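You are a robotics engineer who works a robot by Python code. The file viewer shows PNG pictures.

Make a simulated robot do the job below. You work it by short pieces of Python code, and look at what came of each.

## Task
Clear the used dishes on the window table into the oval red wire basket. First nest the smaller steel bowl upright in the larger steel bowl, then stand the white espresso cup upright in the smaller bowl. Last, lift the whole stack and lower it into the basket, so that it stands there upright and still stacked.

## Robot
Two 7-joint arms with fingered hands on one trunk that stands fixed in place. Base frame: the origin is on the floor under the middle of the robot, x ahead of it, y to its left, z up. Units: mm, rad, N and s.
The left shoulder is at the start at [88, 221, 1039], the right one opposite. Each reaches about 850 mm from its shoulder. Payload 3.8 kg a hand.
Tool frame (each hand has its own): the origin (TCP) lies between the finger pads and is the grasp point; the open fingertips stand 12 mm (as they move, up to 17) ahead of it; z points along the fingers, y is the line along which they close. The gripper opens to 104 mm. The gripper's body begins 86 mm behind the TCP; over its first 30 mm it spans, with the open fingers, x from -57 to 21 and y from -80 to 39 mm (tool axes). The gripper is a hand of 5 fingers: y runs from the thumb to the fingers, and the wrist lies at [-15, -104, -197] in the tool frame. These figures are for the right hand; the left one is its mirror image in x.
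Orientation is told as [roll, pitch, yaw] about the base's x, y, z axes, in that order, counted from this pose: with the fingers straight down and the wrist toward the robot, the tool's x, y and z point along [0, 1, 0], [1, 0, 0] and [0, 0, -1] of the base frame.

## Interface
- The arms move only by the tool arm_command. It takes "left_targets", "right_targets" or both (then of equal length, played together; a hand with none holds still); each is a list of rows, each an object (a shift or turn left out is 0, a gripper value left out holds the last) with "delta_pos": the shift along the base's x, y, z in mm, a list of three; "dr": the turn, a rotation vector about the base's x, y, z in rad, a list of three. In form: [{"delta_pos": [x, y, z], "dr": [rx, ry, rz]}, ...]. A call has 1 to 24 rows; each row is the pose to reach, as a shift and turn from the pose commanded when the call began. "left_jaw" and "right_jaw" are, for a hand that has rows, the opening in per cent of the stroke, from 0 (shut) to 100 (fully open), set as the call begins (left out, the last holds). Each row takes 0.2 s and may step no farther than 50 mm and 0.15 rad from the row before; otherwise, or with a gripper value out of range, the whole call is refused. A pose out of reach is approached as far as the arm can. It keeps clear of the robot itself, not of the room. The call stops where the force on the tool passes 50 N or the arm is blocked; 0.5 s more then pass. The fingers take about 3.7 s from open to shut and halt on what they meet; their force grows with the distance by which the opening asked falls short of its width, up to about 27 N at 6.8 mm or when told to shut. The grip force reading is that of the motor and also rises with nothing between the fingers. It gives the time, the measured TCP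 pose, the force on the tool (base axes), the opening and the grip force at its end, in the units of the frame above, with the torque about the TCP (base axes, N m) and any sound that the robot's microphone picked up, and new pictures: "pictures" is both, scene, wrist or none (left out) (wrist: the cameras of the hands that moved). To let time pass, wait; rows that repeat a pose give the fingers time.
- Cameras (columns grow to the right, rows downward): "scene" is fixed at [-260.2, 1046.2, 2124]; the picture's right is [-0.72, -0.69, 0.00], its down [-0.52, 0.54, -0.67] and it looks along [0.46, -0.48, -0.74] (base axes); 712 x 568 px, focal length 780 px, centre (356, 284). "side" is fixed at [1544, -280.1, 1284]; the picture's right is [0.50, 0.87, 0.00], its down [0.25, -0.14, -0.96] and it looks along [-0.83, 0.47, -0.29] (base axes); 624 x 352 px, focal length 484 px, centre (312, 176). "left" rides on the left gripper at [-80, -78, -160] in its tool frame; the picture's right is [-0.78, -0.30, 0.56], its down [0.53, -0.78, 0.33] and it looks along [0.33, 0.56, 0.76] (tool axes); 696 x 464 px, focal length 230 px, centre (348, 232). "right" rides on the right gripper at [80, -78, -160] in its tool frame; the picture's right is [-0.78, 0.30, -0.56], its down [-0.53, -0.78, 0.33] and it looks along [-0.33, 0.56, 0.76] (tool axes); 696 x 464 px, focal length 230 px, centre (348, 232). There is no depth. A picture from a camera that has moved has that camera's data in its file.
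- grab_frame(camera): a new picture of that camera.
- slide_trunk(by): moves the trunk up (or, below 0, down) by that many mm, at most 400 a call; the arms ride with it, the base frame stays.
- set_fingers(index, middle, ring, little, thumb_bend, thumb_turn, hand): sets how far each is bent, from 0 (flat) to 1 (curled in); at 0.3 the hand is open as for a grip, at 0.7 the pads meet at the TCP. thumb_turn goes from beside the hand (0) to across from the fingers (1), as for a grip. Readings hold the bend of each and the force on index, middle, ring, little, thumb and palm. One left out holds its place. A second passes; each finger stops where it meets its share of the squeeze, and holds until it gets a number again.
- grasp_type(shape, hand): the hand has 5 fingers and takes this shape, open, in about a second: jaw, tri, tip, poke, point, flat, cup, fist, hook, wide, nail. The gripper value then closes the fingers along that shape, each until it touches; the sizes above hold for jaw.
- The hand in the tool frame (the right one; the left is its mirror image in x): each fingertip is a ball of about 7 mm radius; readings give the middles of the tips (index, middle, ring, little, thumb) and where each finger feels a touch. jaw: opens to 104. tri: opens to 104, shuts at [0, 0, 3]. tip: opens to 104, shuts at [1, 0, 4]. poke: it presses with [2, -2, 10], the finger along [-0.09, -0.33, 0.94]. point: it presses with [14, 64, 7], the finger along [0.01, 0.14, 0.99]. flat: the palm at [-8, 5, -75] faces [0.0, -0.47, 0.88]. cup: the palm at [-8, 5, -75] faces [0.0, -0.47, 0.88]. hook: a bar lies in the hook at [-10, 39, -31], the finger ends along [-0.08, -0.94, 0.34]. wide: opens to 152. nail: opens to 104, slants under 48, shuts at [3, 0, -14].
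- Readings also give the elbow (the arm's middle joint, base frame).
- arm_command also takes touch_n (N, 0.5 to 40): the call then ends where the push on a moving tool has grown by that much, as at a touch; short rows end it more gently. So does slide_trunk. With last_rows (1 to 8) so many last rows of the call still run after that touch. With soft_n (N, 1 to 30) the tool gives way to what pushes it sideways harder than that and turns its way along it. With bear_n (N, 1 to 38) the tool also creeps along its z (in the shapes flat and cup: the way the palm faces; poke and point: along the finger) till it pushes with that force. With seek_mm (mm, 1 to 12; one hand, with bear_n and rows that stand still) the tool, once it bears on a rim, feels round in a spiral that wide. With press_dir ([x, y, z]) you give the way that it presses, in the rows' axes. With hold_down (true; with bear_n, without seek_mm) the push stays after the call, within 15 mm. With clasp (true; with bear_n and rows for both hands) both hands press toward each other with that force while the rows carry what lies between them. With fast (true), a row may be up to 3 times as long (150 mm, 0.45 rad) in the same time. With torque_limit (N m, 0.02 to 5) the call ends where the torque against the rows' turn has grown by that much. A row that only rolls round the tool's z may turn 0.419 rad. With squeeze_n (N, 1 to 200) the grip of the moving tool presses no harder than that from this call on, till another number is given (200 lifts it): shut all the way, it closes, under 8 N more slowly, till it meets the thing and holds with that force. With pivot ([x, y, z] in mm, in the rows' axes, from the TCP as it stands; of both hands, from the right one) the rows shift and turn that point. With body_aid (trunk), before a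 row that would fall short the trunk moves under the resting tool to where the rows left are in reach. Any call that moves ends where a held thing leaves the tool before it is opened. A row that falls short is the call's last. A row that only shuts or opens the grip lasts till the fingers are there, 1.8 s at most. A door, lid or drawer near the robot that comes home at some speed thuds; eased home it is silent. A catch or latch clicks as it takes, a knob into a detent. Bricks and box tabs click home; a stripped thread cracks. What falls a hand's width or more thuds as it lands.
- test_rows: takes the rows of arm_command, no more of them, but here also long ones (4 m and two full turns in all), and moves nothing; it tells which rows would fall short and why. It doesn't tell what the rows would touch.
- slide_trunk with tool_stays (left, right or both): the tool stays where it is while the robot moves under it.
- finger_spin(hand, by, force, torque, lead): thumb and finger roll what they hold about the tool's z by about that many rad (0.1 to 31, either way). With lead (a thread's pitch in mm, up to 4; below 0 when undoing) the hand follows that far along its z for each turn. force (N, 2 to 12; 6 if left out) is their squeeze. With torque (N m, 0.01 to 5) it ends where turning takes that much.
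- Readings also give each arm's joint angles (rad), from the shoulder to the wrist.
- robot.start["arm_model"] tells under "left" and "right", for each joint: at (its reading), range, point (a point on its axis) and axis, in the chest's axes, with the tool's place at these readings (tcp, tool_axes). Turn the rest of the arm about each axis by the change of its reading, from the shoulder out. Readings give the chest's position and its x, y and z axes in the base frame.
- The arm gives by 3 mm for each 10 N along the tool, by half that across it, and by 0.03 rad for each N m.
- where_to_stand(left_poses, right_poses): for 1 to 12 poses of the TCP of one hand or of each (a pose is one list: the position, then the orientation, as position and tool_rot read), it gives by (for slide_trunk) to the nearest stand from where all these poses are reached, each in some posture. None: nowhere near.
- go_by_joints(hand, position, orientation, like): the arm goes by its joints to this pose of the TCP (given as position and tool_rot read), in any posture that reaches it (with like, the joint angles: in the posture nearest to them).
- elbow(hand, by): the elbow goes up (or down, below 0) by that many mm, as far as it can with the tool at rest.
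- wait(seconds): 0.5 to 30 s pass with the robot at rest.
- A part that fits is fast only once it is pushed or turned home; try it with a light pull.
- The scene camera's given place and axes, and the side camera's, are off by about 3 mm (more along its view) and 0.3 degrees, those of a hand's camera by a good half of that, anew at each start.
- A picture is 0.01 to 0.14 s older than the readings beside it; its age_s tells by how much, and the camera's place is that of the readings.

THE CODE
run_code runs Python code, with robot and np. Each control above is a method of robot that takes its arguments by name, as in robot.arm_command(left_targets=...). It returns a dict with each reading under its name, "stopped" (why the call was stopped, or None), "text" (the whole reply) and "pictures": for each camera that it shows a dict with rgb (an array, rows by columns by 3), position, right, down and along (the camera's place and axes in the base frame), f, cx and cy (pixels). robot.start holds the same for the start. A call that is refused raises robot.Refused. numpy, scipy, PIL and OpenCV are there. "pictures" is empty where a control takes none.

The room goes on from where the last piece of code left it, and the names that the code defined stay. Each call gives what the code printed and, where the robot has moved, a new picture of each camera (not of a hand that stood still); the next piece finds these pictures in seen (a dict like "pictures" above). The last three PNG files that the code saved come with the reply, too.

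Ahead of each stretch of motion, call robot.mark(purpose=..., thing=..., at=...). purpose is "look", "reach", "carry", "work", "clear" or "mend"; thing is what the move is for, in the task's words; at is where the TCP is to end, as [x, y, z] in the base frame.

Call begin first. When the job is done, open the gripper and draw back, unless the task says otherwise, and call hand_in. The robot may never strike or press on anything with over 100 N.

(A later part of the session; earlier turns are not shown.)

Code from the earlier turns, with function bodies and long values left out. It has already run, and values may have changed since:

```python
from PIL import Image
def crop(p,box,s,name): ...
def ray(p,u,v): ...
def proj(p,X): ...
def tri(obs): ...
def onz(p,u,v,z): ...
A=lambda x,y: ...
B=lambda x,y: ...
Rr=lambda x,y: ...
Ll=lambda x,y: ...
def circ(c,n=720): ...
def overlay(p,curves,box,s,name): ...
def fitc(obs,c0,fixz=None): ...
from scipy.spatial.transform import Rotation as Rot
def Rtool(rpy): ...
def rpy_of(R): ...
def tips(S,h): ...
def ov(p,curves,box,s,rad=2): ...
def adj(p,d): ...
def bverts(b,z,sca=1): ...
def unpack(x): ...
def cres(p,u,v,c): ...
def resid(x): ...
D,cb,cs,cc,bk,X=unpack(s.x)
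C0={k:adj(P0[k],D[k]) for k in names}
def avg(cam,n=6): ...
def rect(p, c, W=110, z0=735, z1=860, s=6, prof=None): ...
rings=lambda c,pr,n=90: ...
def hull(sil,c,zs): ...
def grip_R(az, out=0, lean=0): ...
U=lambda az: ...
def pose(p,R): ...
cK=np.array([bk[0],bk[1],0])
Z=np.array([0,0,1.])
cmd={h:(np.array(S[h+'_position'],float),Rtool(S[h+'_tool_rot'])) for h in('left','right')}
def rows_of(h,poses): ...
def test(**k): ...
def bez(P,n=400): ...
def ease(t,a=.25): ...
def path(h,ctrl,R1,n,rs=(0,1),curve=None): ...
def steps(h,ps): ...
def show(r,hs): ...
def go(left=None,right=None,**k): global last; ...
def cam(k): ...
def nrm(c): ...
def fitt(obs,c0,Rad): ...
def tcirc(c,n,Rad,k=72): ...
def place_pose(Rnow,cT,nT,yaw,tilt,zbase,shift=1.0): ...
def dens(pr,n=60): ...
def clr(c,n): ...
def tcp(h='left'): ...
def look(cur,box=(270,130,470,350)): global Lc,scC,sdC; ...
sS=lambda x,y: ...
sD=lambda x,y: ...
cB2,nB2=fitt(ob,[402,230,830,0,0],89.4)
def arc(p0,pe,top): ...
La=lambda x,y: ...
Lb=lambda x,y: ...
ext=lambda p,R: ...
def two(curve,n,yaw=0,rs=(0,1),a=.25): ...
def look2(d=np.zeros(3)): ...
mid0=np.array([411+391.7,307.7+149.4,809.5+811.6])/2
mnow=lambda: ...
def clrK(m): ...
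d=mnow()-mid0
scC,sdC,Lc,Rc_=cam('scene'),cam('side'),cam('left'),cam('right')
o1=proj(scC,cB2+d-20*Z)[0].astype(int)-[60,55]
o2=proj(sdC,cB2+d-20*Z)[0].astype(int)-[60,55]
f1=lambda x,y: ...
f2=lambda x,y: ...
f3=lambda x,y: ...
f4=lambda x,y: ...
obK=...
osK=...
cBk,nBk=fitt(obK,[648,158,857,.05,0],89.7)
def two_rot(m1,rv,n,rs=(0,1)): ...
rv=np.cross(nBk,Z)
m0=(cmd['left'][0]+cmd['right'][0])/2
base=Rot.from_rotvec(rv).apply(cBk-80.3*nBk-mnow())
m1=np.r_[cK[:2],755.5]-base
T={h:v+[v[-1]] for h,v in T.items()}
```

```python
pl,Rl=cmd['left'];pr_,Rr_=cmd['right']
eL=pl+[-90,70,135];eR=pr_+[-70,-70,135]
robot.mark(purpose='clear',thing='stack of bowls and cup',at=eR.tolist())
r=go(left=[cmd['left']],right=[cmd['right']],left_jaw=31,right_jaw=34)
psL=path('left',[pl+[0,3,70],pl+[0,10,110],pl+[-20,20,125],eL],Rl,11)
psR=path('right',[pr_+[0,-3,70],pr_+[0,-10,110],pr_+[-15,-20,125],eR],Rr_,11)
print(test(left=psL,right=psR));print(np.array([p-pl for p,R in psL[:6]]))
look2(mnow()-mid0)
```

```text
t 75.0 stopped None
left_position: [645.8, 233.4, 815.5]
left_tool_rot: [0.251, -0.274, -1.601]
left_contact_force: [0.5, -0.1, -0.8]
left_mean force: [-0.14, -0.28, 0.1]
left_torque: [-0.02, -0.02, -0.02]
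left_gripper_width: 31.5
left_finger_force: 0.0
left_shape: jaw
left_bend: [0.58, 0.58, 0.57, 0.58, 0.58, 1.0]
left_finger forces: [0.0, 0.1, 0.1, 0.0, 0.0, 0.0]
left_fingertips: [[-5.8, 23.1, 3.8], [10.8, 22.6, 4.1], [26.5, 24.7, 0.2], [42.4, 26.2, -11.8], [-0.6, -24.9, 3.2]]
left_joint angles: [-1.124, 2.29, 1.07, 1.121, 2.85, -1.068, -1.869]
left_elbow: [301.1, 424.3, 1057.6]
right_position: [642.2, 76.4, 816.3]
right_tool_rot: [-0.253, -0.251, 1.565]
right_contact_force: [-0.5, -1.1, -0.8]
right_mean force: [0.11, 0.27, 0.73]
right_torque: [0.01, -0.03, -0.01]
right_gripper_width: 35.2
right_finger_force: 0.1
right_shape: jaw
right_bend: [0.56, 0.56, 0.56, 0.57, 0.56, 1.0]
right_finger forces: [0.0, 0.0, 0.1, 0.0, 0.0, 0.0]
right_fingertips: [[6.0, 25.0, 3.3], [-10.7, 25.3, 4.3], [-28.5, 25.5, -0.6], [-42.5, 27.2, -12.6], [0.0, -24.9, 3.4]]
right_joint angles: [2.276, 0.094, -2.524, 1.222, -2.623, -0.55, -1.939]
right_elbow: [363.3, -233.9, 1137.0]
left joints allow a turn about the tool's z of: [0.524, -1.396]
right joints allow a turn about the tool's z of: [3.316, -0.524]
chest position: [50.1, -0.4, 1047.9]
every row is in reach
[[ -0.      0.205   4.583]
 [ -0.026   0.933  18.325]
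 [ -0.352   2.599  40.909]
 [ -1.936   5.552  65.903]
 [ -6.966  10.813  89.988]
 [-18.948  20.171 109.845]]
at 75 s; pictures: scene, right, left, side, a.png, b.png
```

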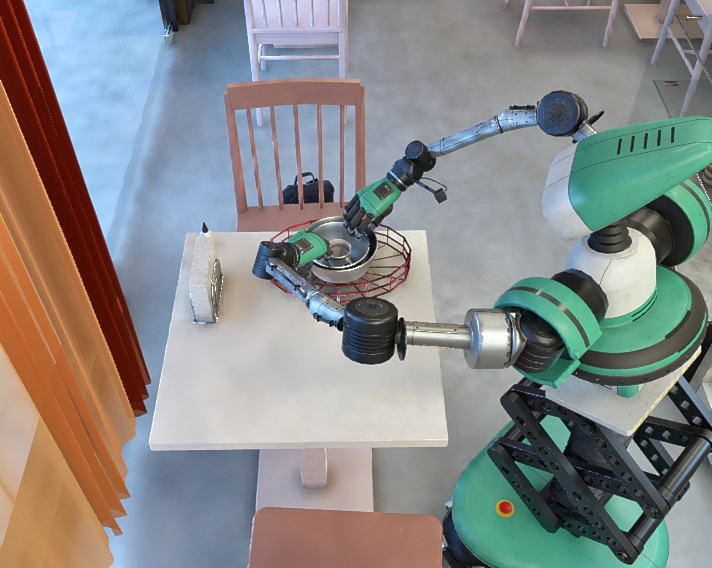

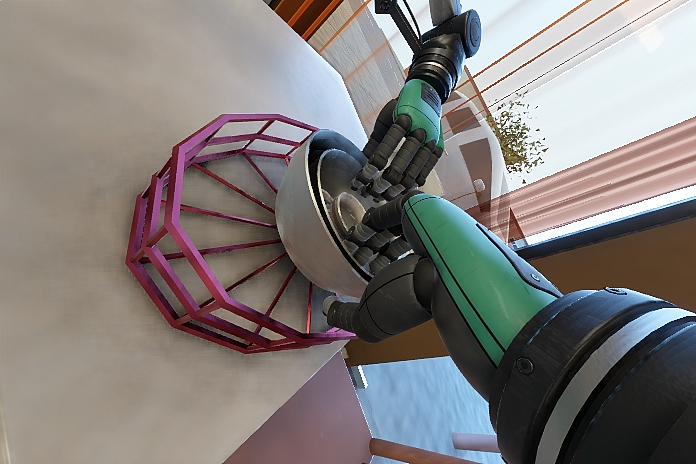

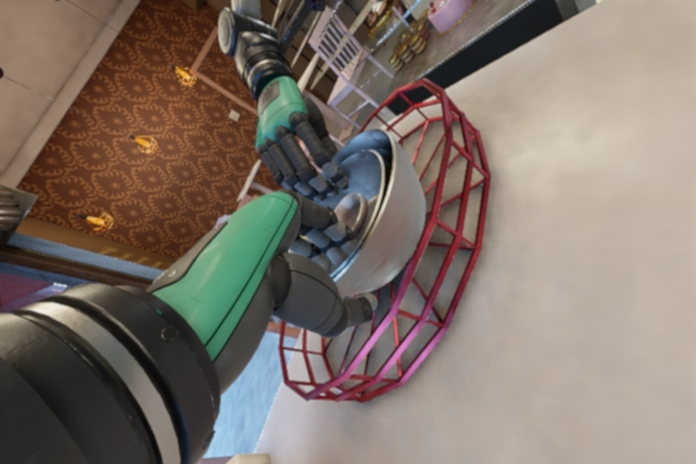

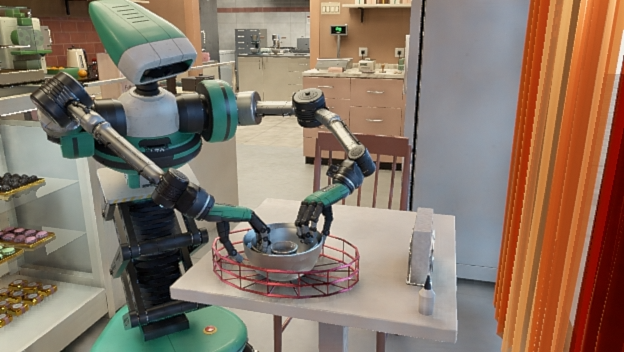

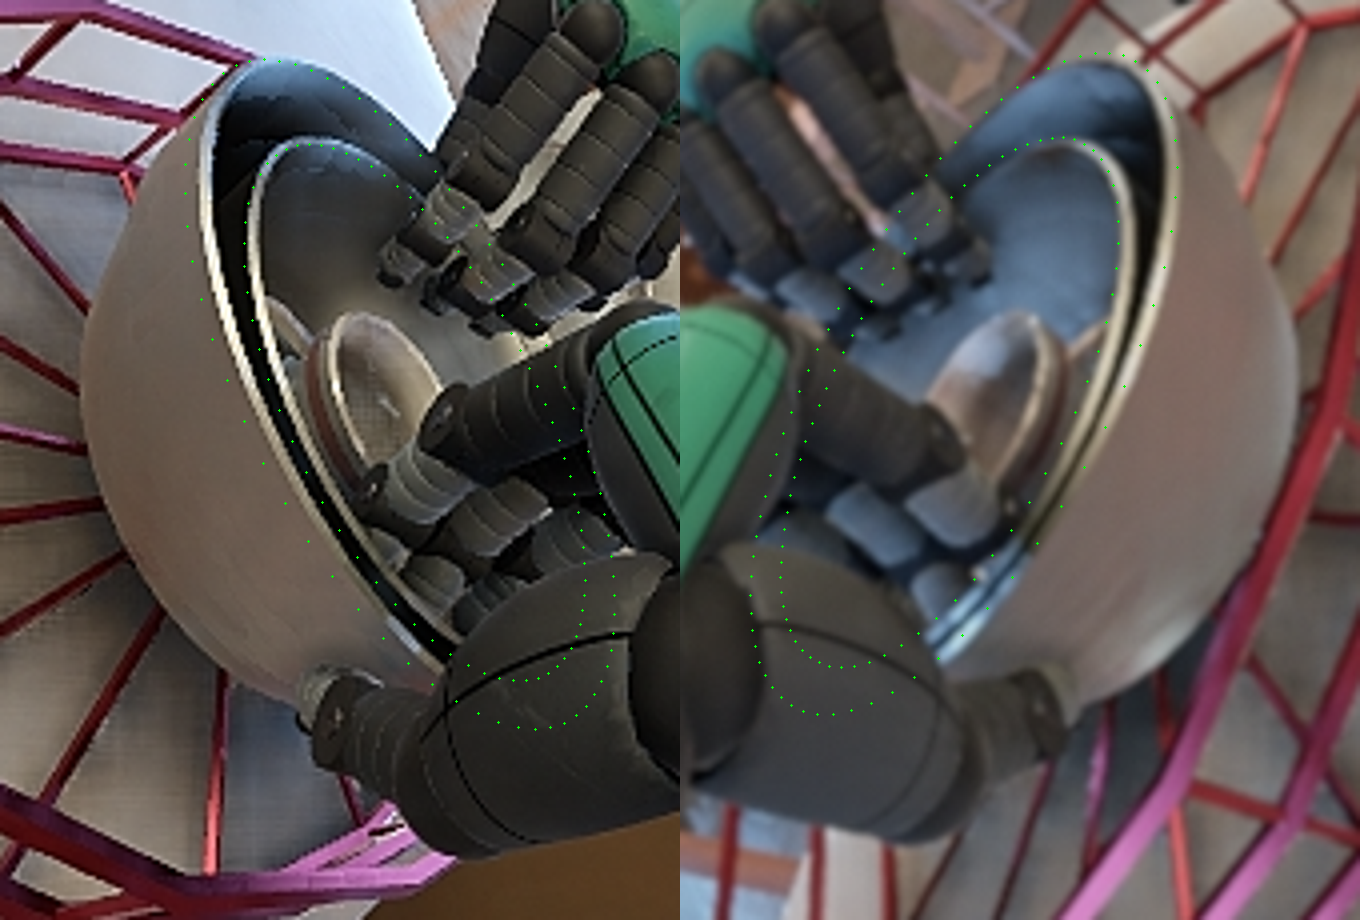

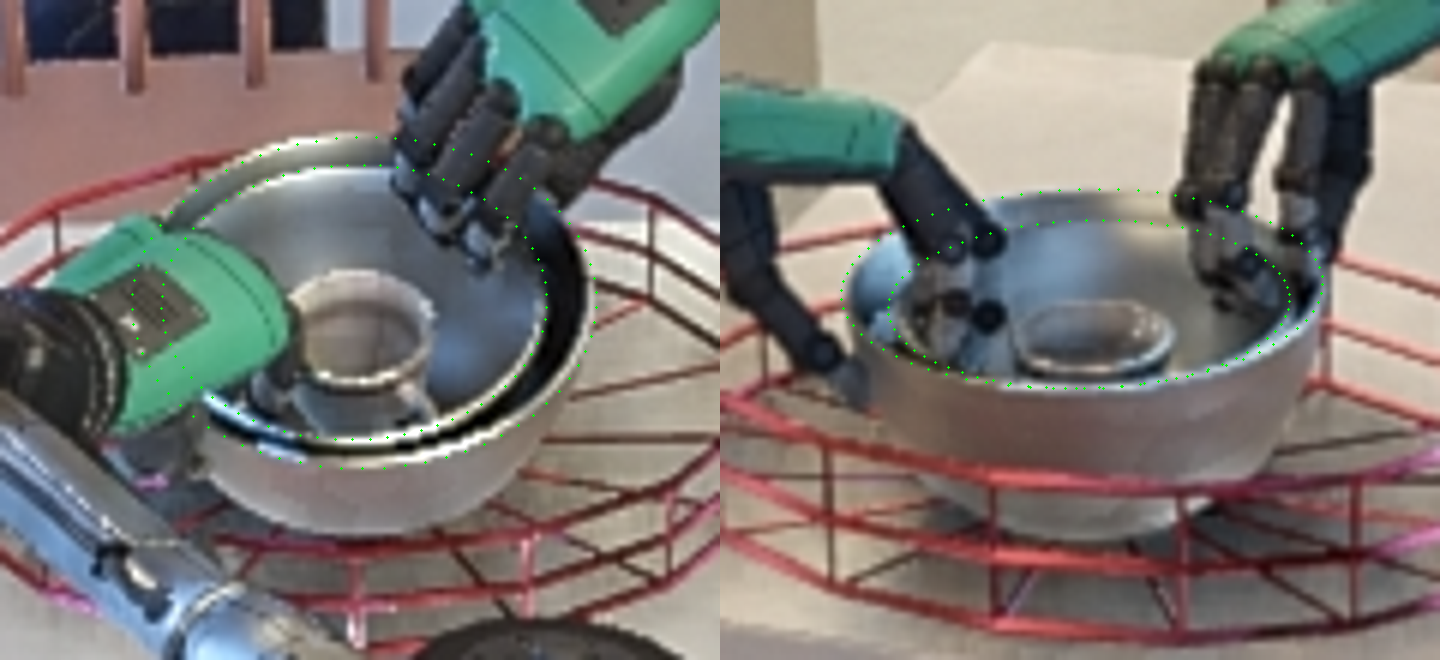

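```python
r=go(left=path('left',[pl+[0,3,50]],Rl,5),right=path('right',[pr_+[0,-3,50]],Rr_,5))
psL=path('left',[pl+[0,10,120],eL],Rl,10);psR=path('right',[pr_+[0,-10,120],eR],Rr_,10)
if not r['stopped']:
    r=go(left=psL,right=psR,left_jaw=100,right_jaw=100)
```

```text
t 77.0 stopped None
left_position: [645.9, 237.3, 864.1]
left_tool_rot: [0.251, -0.274, -1.601]
left_contact_force: [0.3, -0.2, 0.0]
left_torque: [0.01, 0.05, -0.01]
left_gripper_width: 31.8
left_finger_force: 0.0
left_shape: jaw
left_bend: [0.58, 0.58, 0.58, 0.58, 0.58, 1.0]
left_finger forces: [0.0, 0.0, 0.0, 0.1, 0.0, 0.1]
left_fingertips: [[-5.8, 23.1, 3.8], [10.8, 22.6, 4.1], [26.5, 24.7, 0.2], [42.4, 26.2, -11.8], [-0.6, -24.9, 3.2]]
left_joint angles: [-1.028, 2.271, 1.072, 1.141, 2.82, -1.121, -1.784]
left_elbow: [293.0, 426.0, 1077.8]
right_position: [643.3, 72.4, 866.5]
right_tool_rot: [-0.253, -0.251, 1.565]
right_contact_force: [-0.8, 0.1, 0.8]
right_torque: [-0.02, 0.0, 0.03]
right_gripper_width: 35.2
right_finger_force: 0.1
right_shape: jaw
right_bend: [0.56, 0.56, 0.56, 0.57, 0.56, 1.0]
right_finger forces: [0.1, 0.0, 0.0, 0.1, 0.0, 0.0]
right_fingertips: [[6.0, 25.0, 3.3], [-10.7, 25.3, 4.3], [-28.5, 25.5, -0.6], [-42.5, 27.2, -12.6], [0.0, -24.9, 3.4]]
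right_joint angles: [2.391, 0.098, -2.545, 1.248, -2.628, -0.604, -1.857]
right_elbow: [350.3, -233.3, 1169.1]
left joints allow a turn about the tool's z of: [0.698, -1.396]
right joints allow a turn about the tool's z of: [3.316, -0.524]
chest position: [50.2, -0.4, 1047.9]
t 79.5 stopped None
left_position: [556.2, 304.4, 949.8]
left_tool_rot: [0.253, -0.272, -1.599]
left_contact_force: [0.6, -0.4, 0.6]
left_torque: [-0.02, 0.01, 0.03]
left_gripper_width: 98.0
left_finger_force: 0.1
left_shape: jaw
left_bend: [0.3, 0.3, 0.3, 0.3, 0.34, 0.97]
left_finger forces: [0.1, 0.1, 0.1, 0.1, 0.0, 0.0]
left_fingertips: [[-5.6, 57.8, 2.5], [11.2, 59.5, 3.7], [27.3, 59.0, 0.0], [42.6, 57.0, -19.0], [0.0, -60.3, 1.6]]
left_joint angles: [-0.712, 1.909, 1.037, 1.457, 2.649, -1.274, -1.599]
left_elbow: [196.6, 488.8, 1093.6]
right_position: [572.2, 6.2, 952.5]
right_tool_rot: [-0.255, -0.251, 1.565]
right_contact_force: [0.2, 0.9, -0.5]
right_torque: [0.01, -0.02, 0.01]
right_gripper_width: 101.7
right_finger_force: 0.1
right_shape: jaw
right_bend: [0.31, 0.3, 0.3, 0.3, 0.33, 0.97]
right_finger forces: [0.0, 0.1, 0.0, 0.1, 0.0, 0.0]
right_fingertips: [[5.6, 58.2, 3.5], [-11.6, 58.7, 4.3], [-28.6, 60.1, -0.5], [-42.8, 56.8, -18.8], [0.7, -58.9, 2.1]]
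right_joint angles: [2.742, 0.372, -2.562, 1.669, -2.759, -0.592, -1.751]
right_elbow: [280.7, -313.7, 1239.4]
left joints allow a turn about the tool's z of: [1.745, -4.363]
right joints allow a turn about the tool's z of: [0.524, -0.524]
chest position: [50.0, -0.5, 1048.1]
at 79 s; pictures: scene, right, left, side
```

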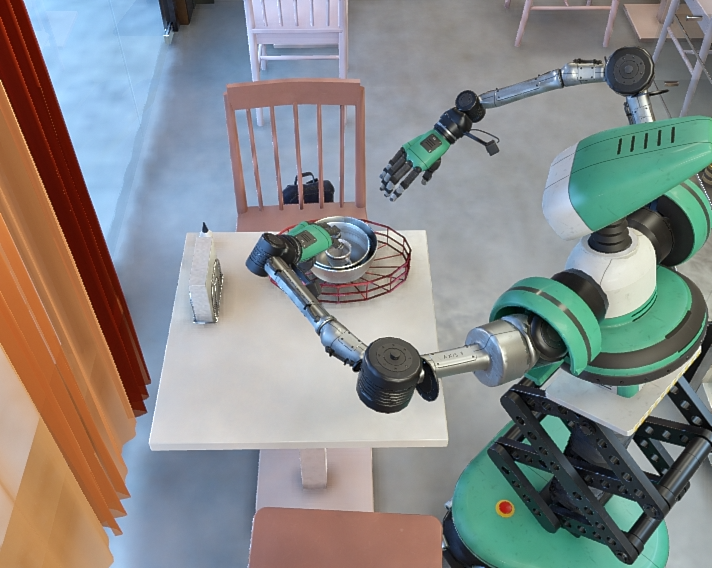

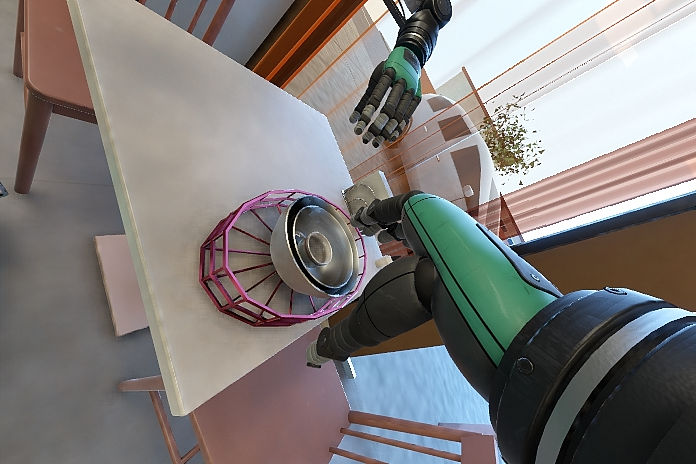

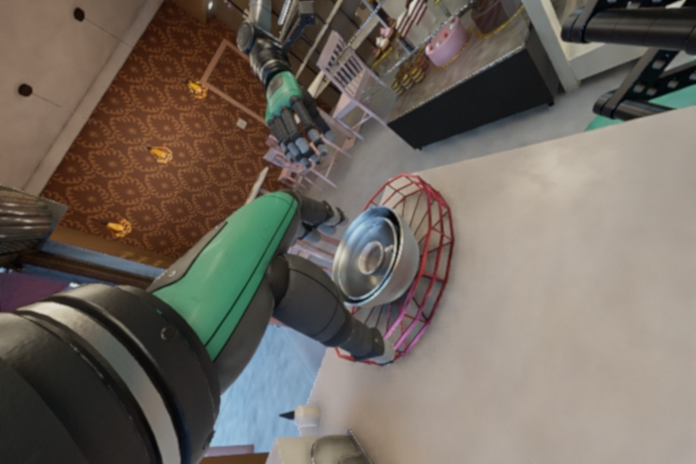

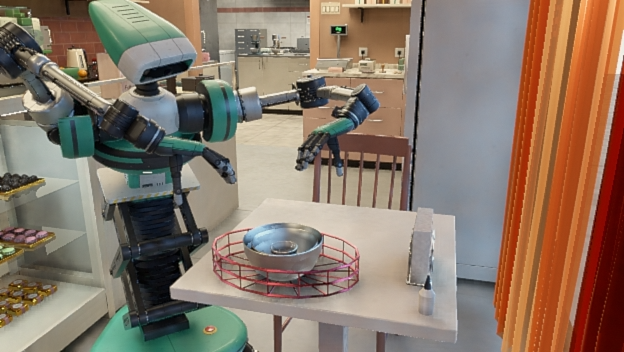

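```python
scC,sdC=cam('scene'),cam('side')
cur=[circ([644,156,836,89.5],50),circ([646,159,830.5,74.5],40),circ([645,158,816,31],24),bverts(bk,bk[5])]
Image.fromarray(np.vstack([ov(scC,cur,(255,205,425,305),7,1),ov(sdC,cur,(200,205,370,305),7,1)])).save('a.png')
Image.fromarray(np.hstack([ov(C0['scene'],[],(140,190,460,460),2),ov(scC,[],(140,190,460,460),2)])).save('b.png')
```

```text
at 79 s; pictures: a.png, b.png
```

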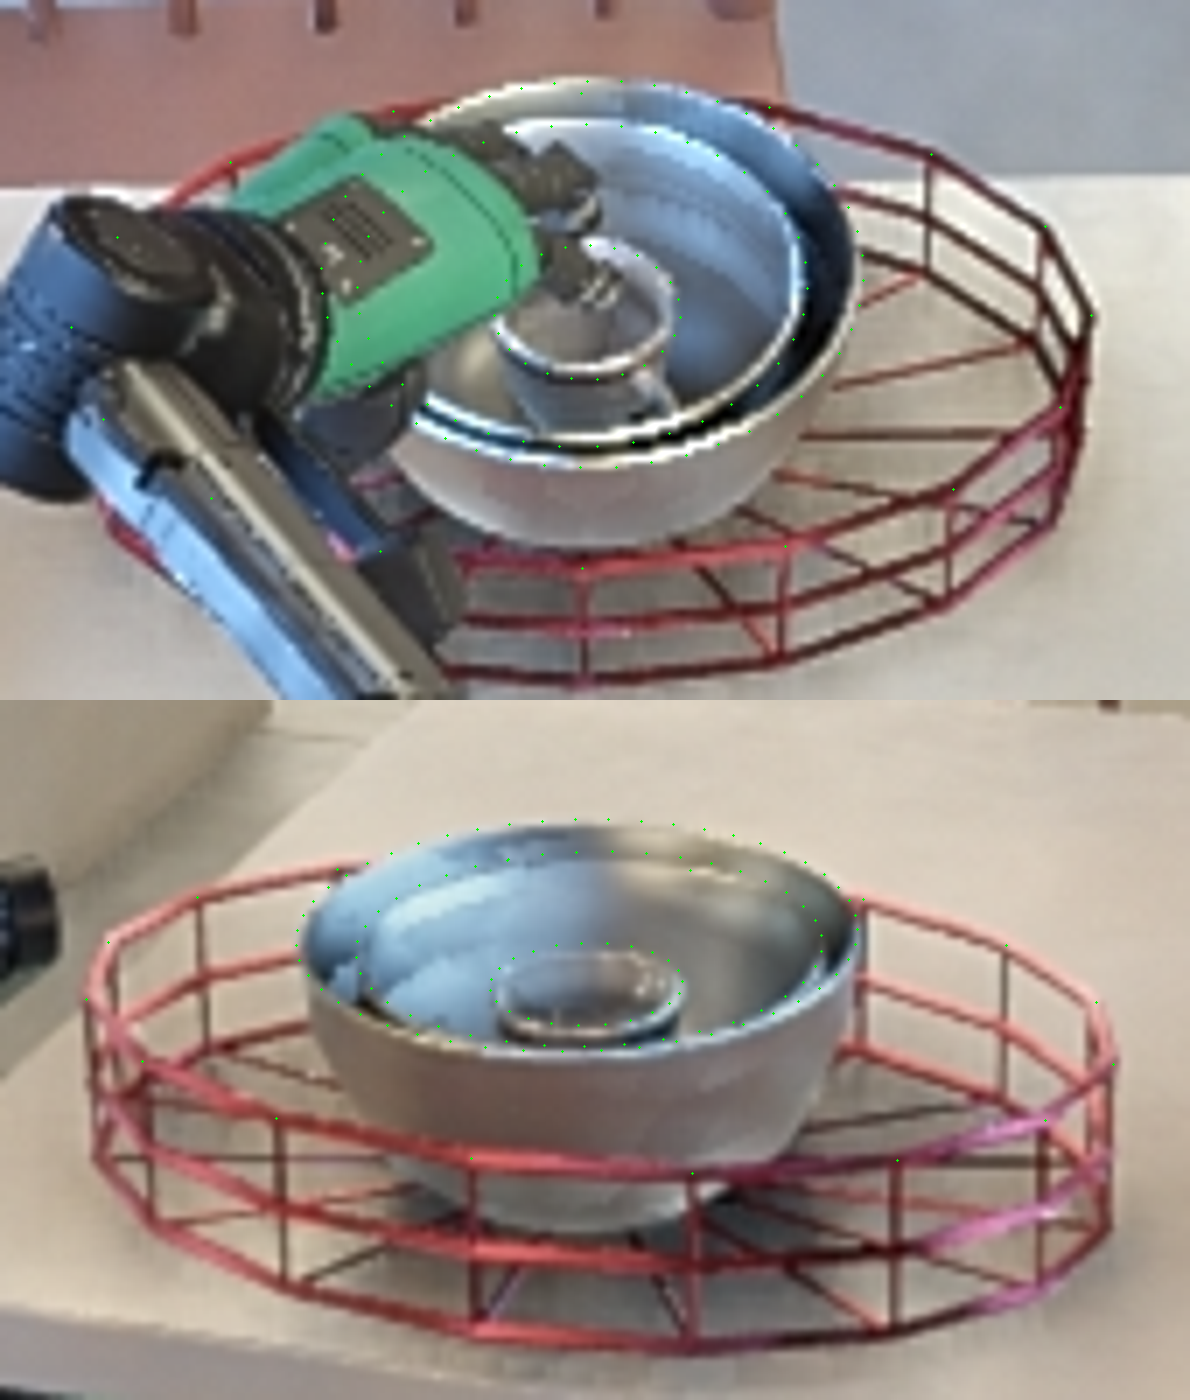

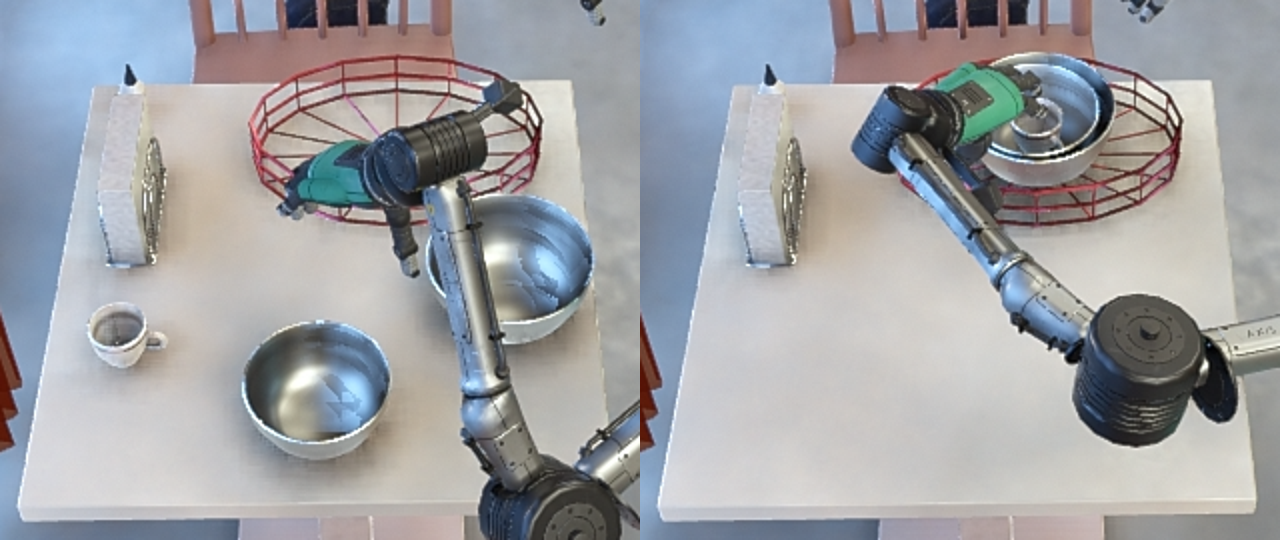

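Request:
hand_in()

```text
Handed in.
```

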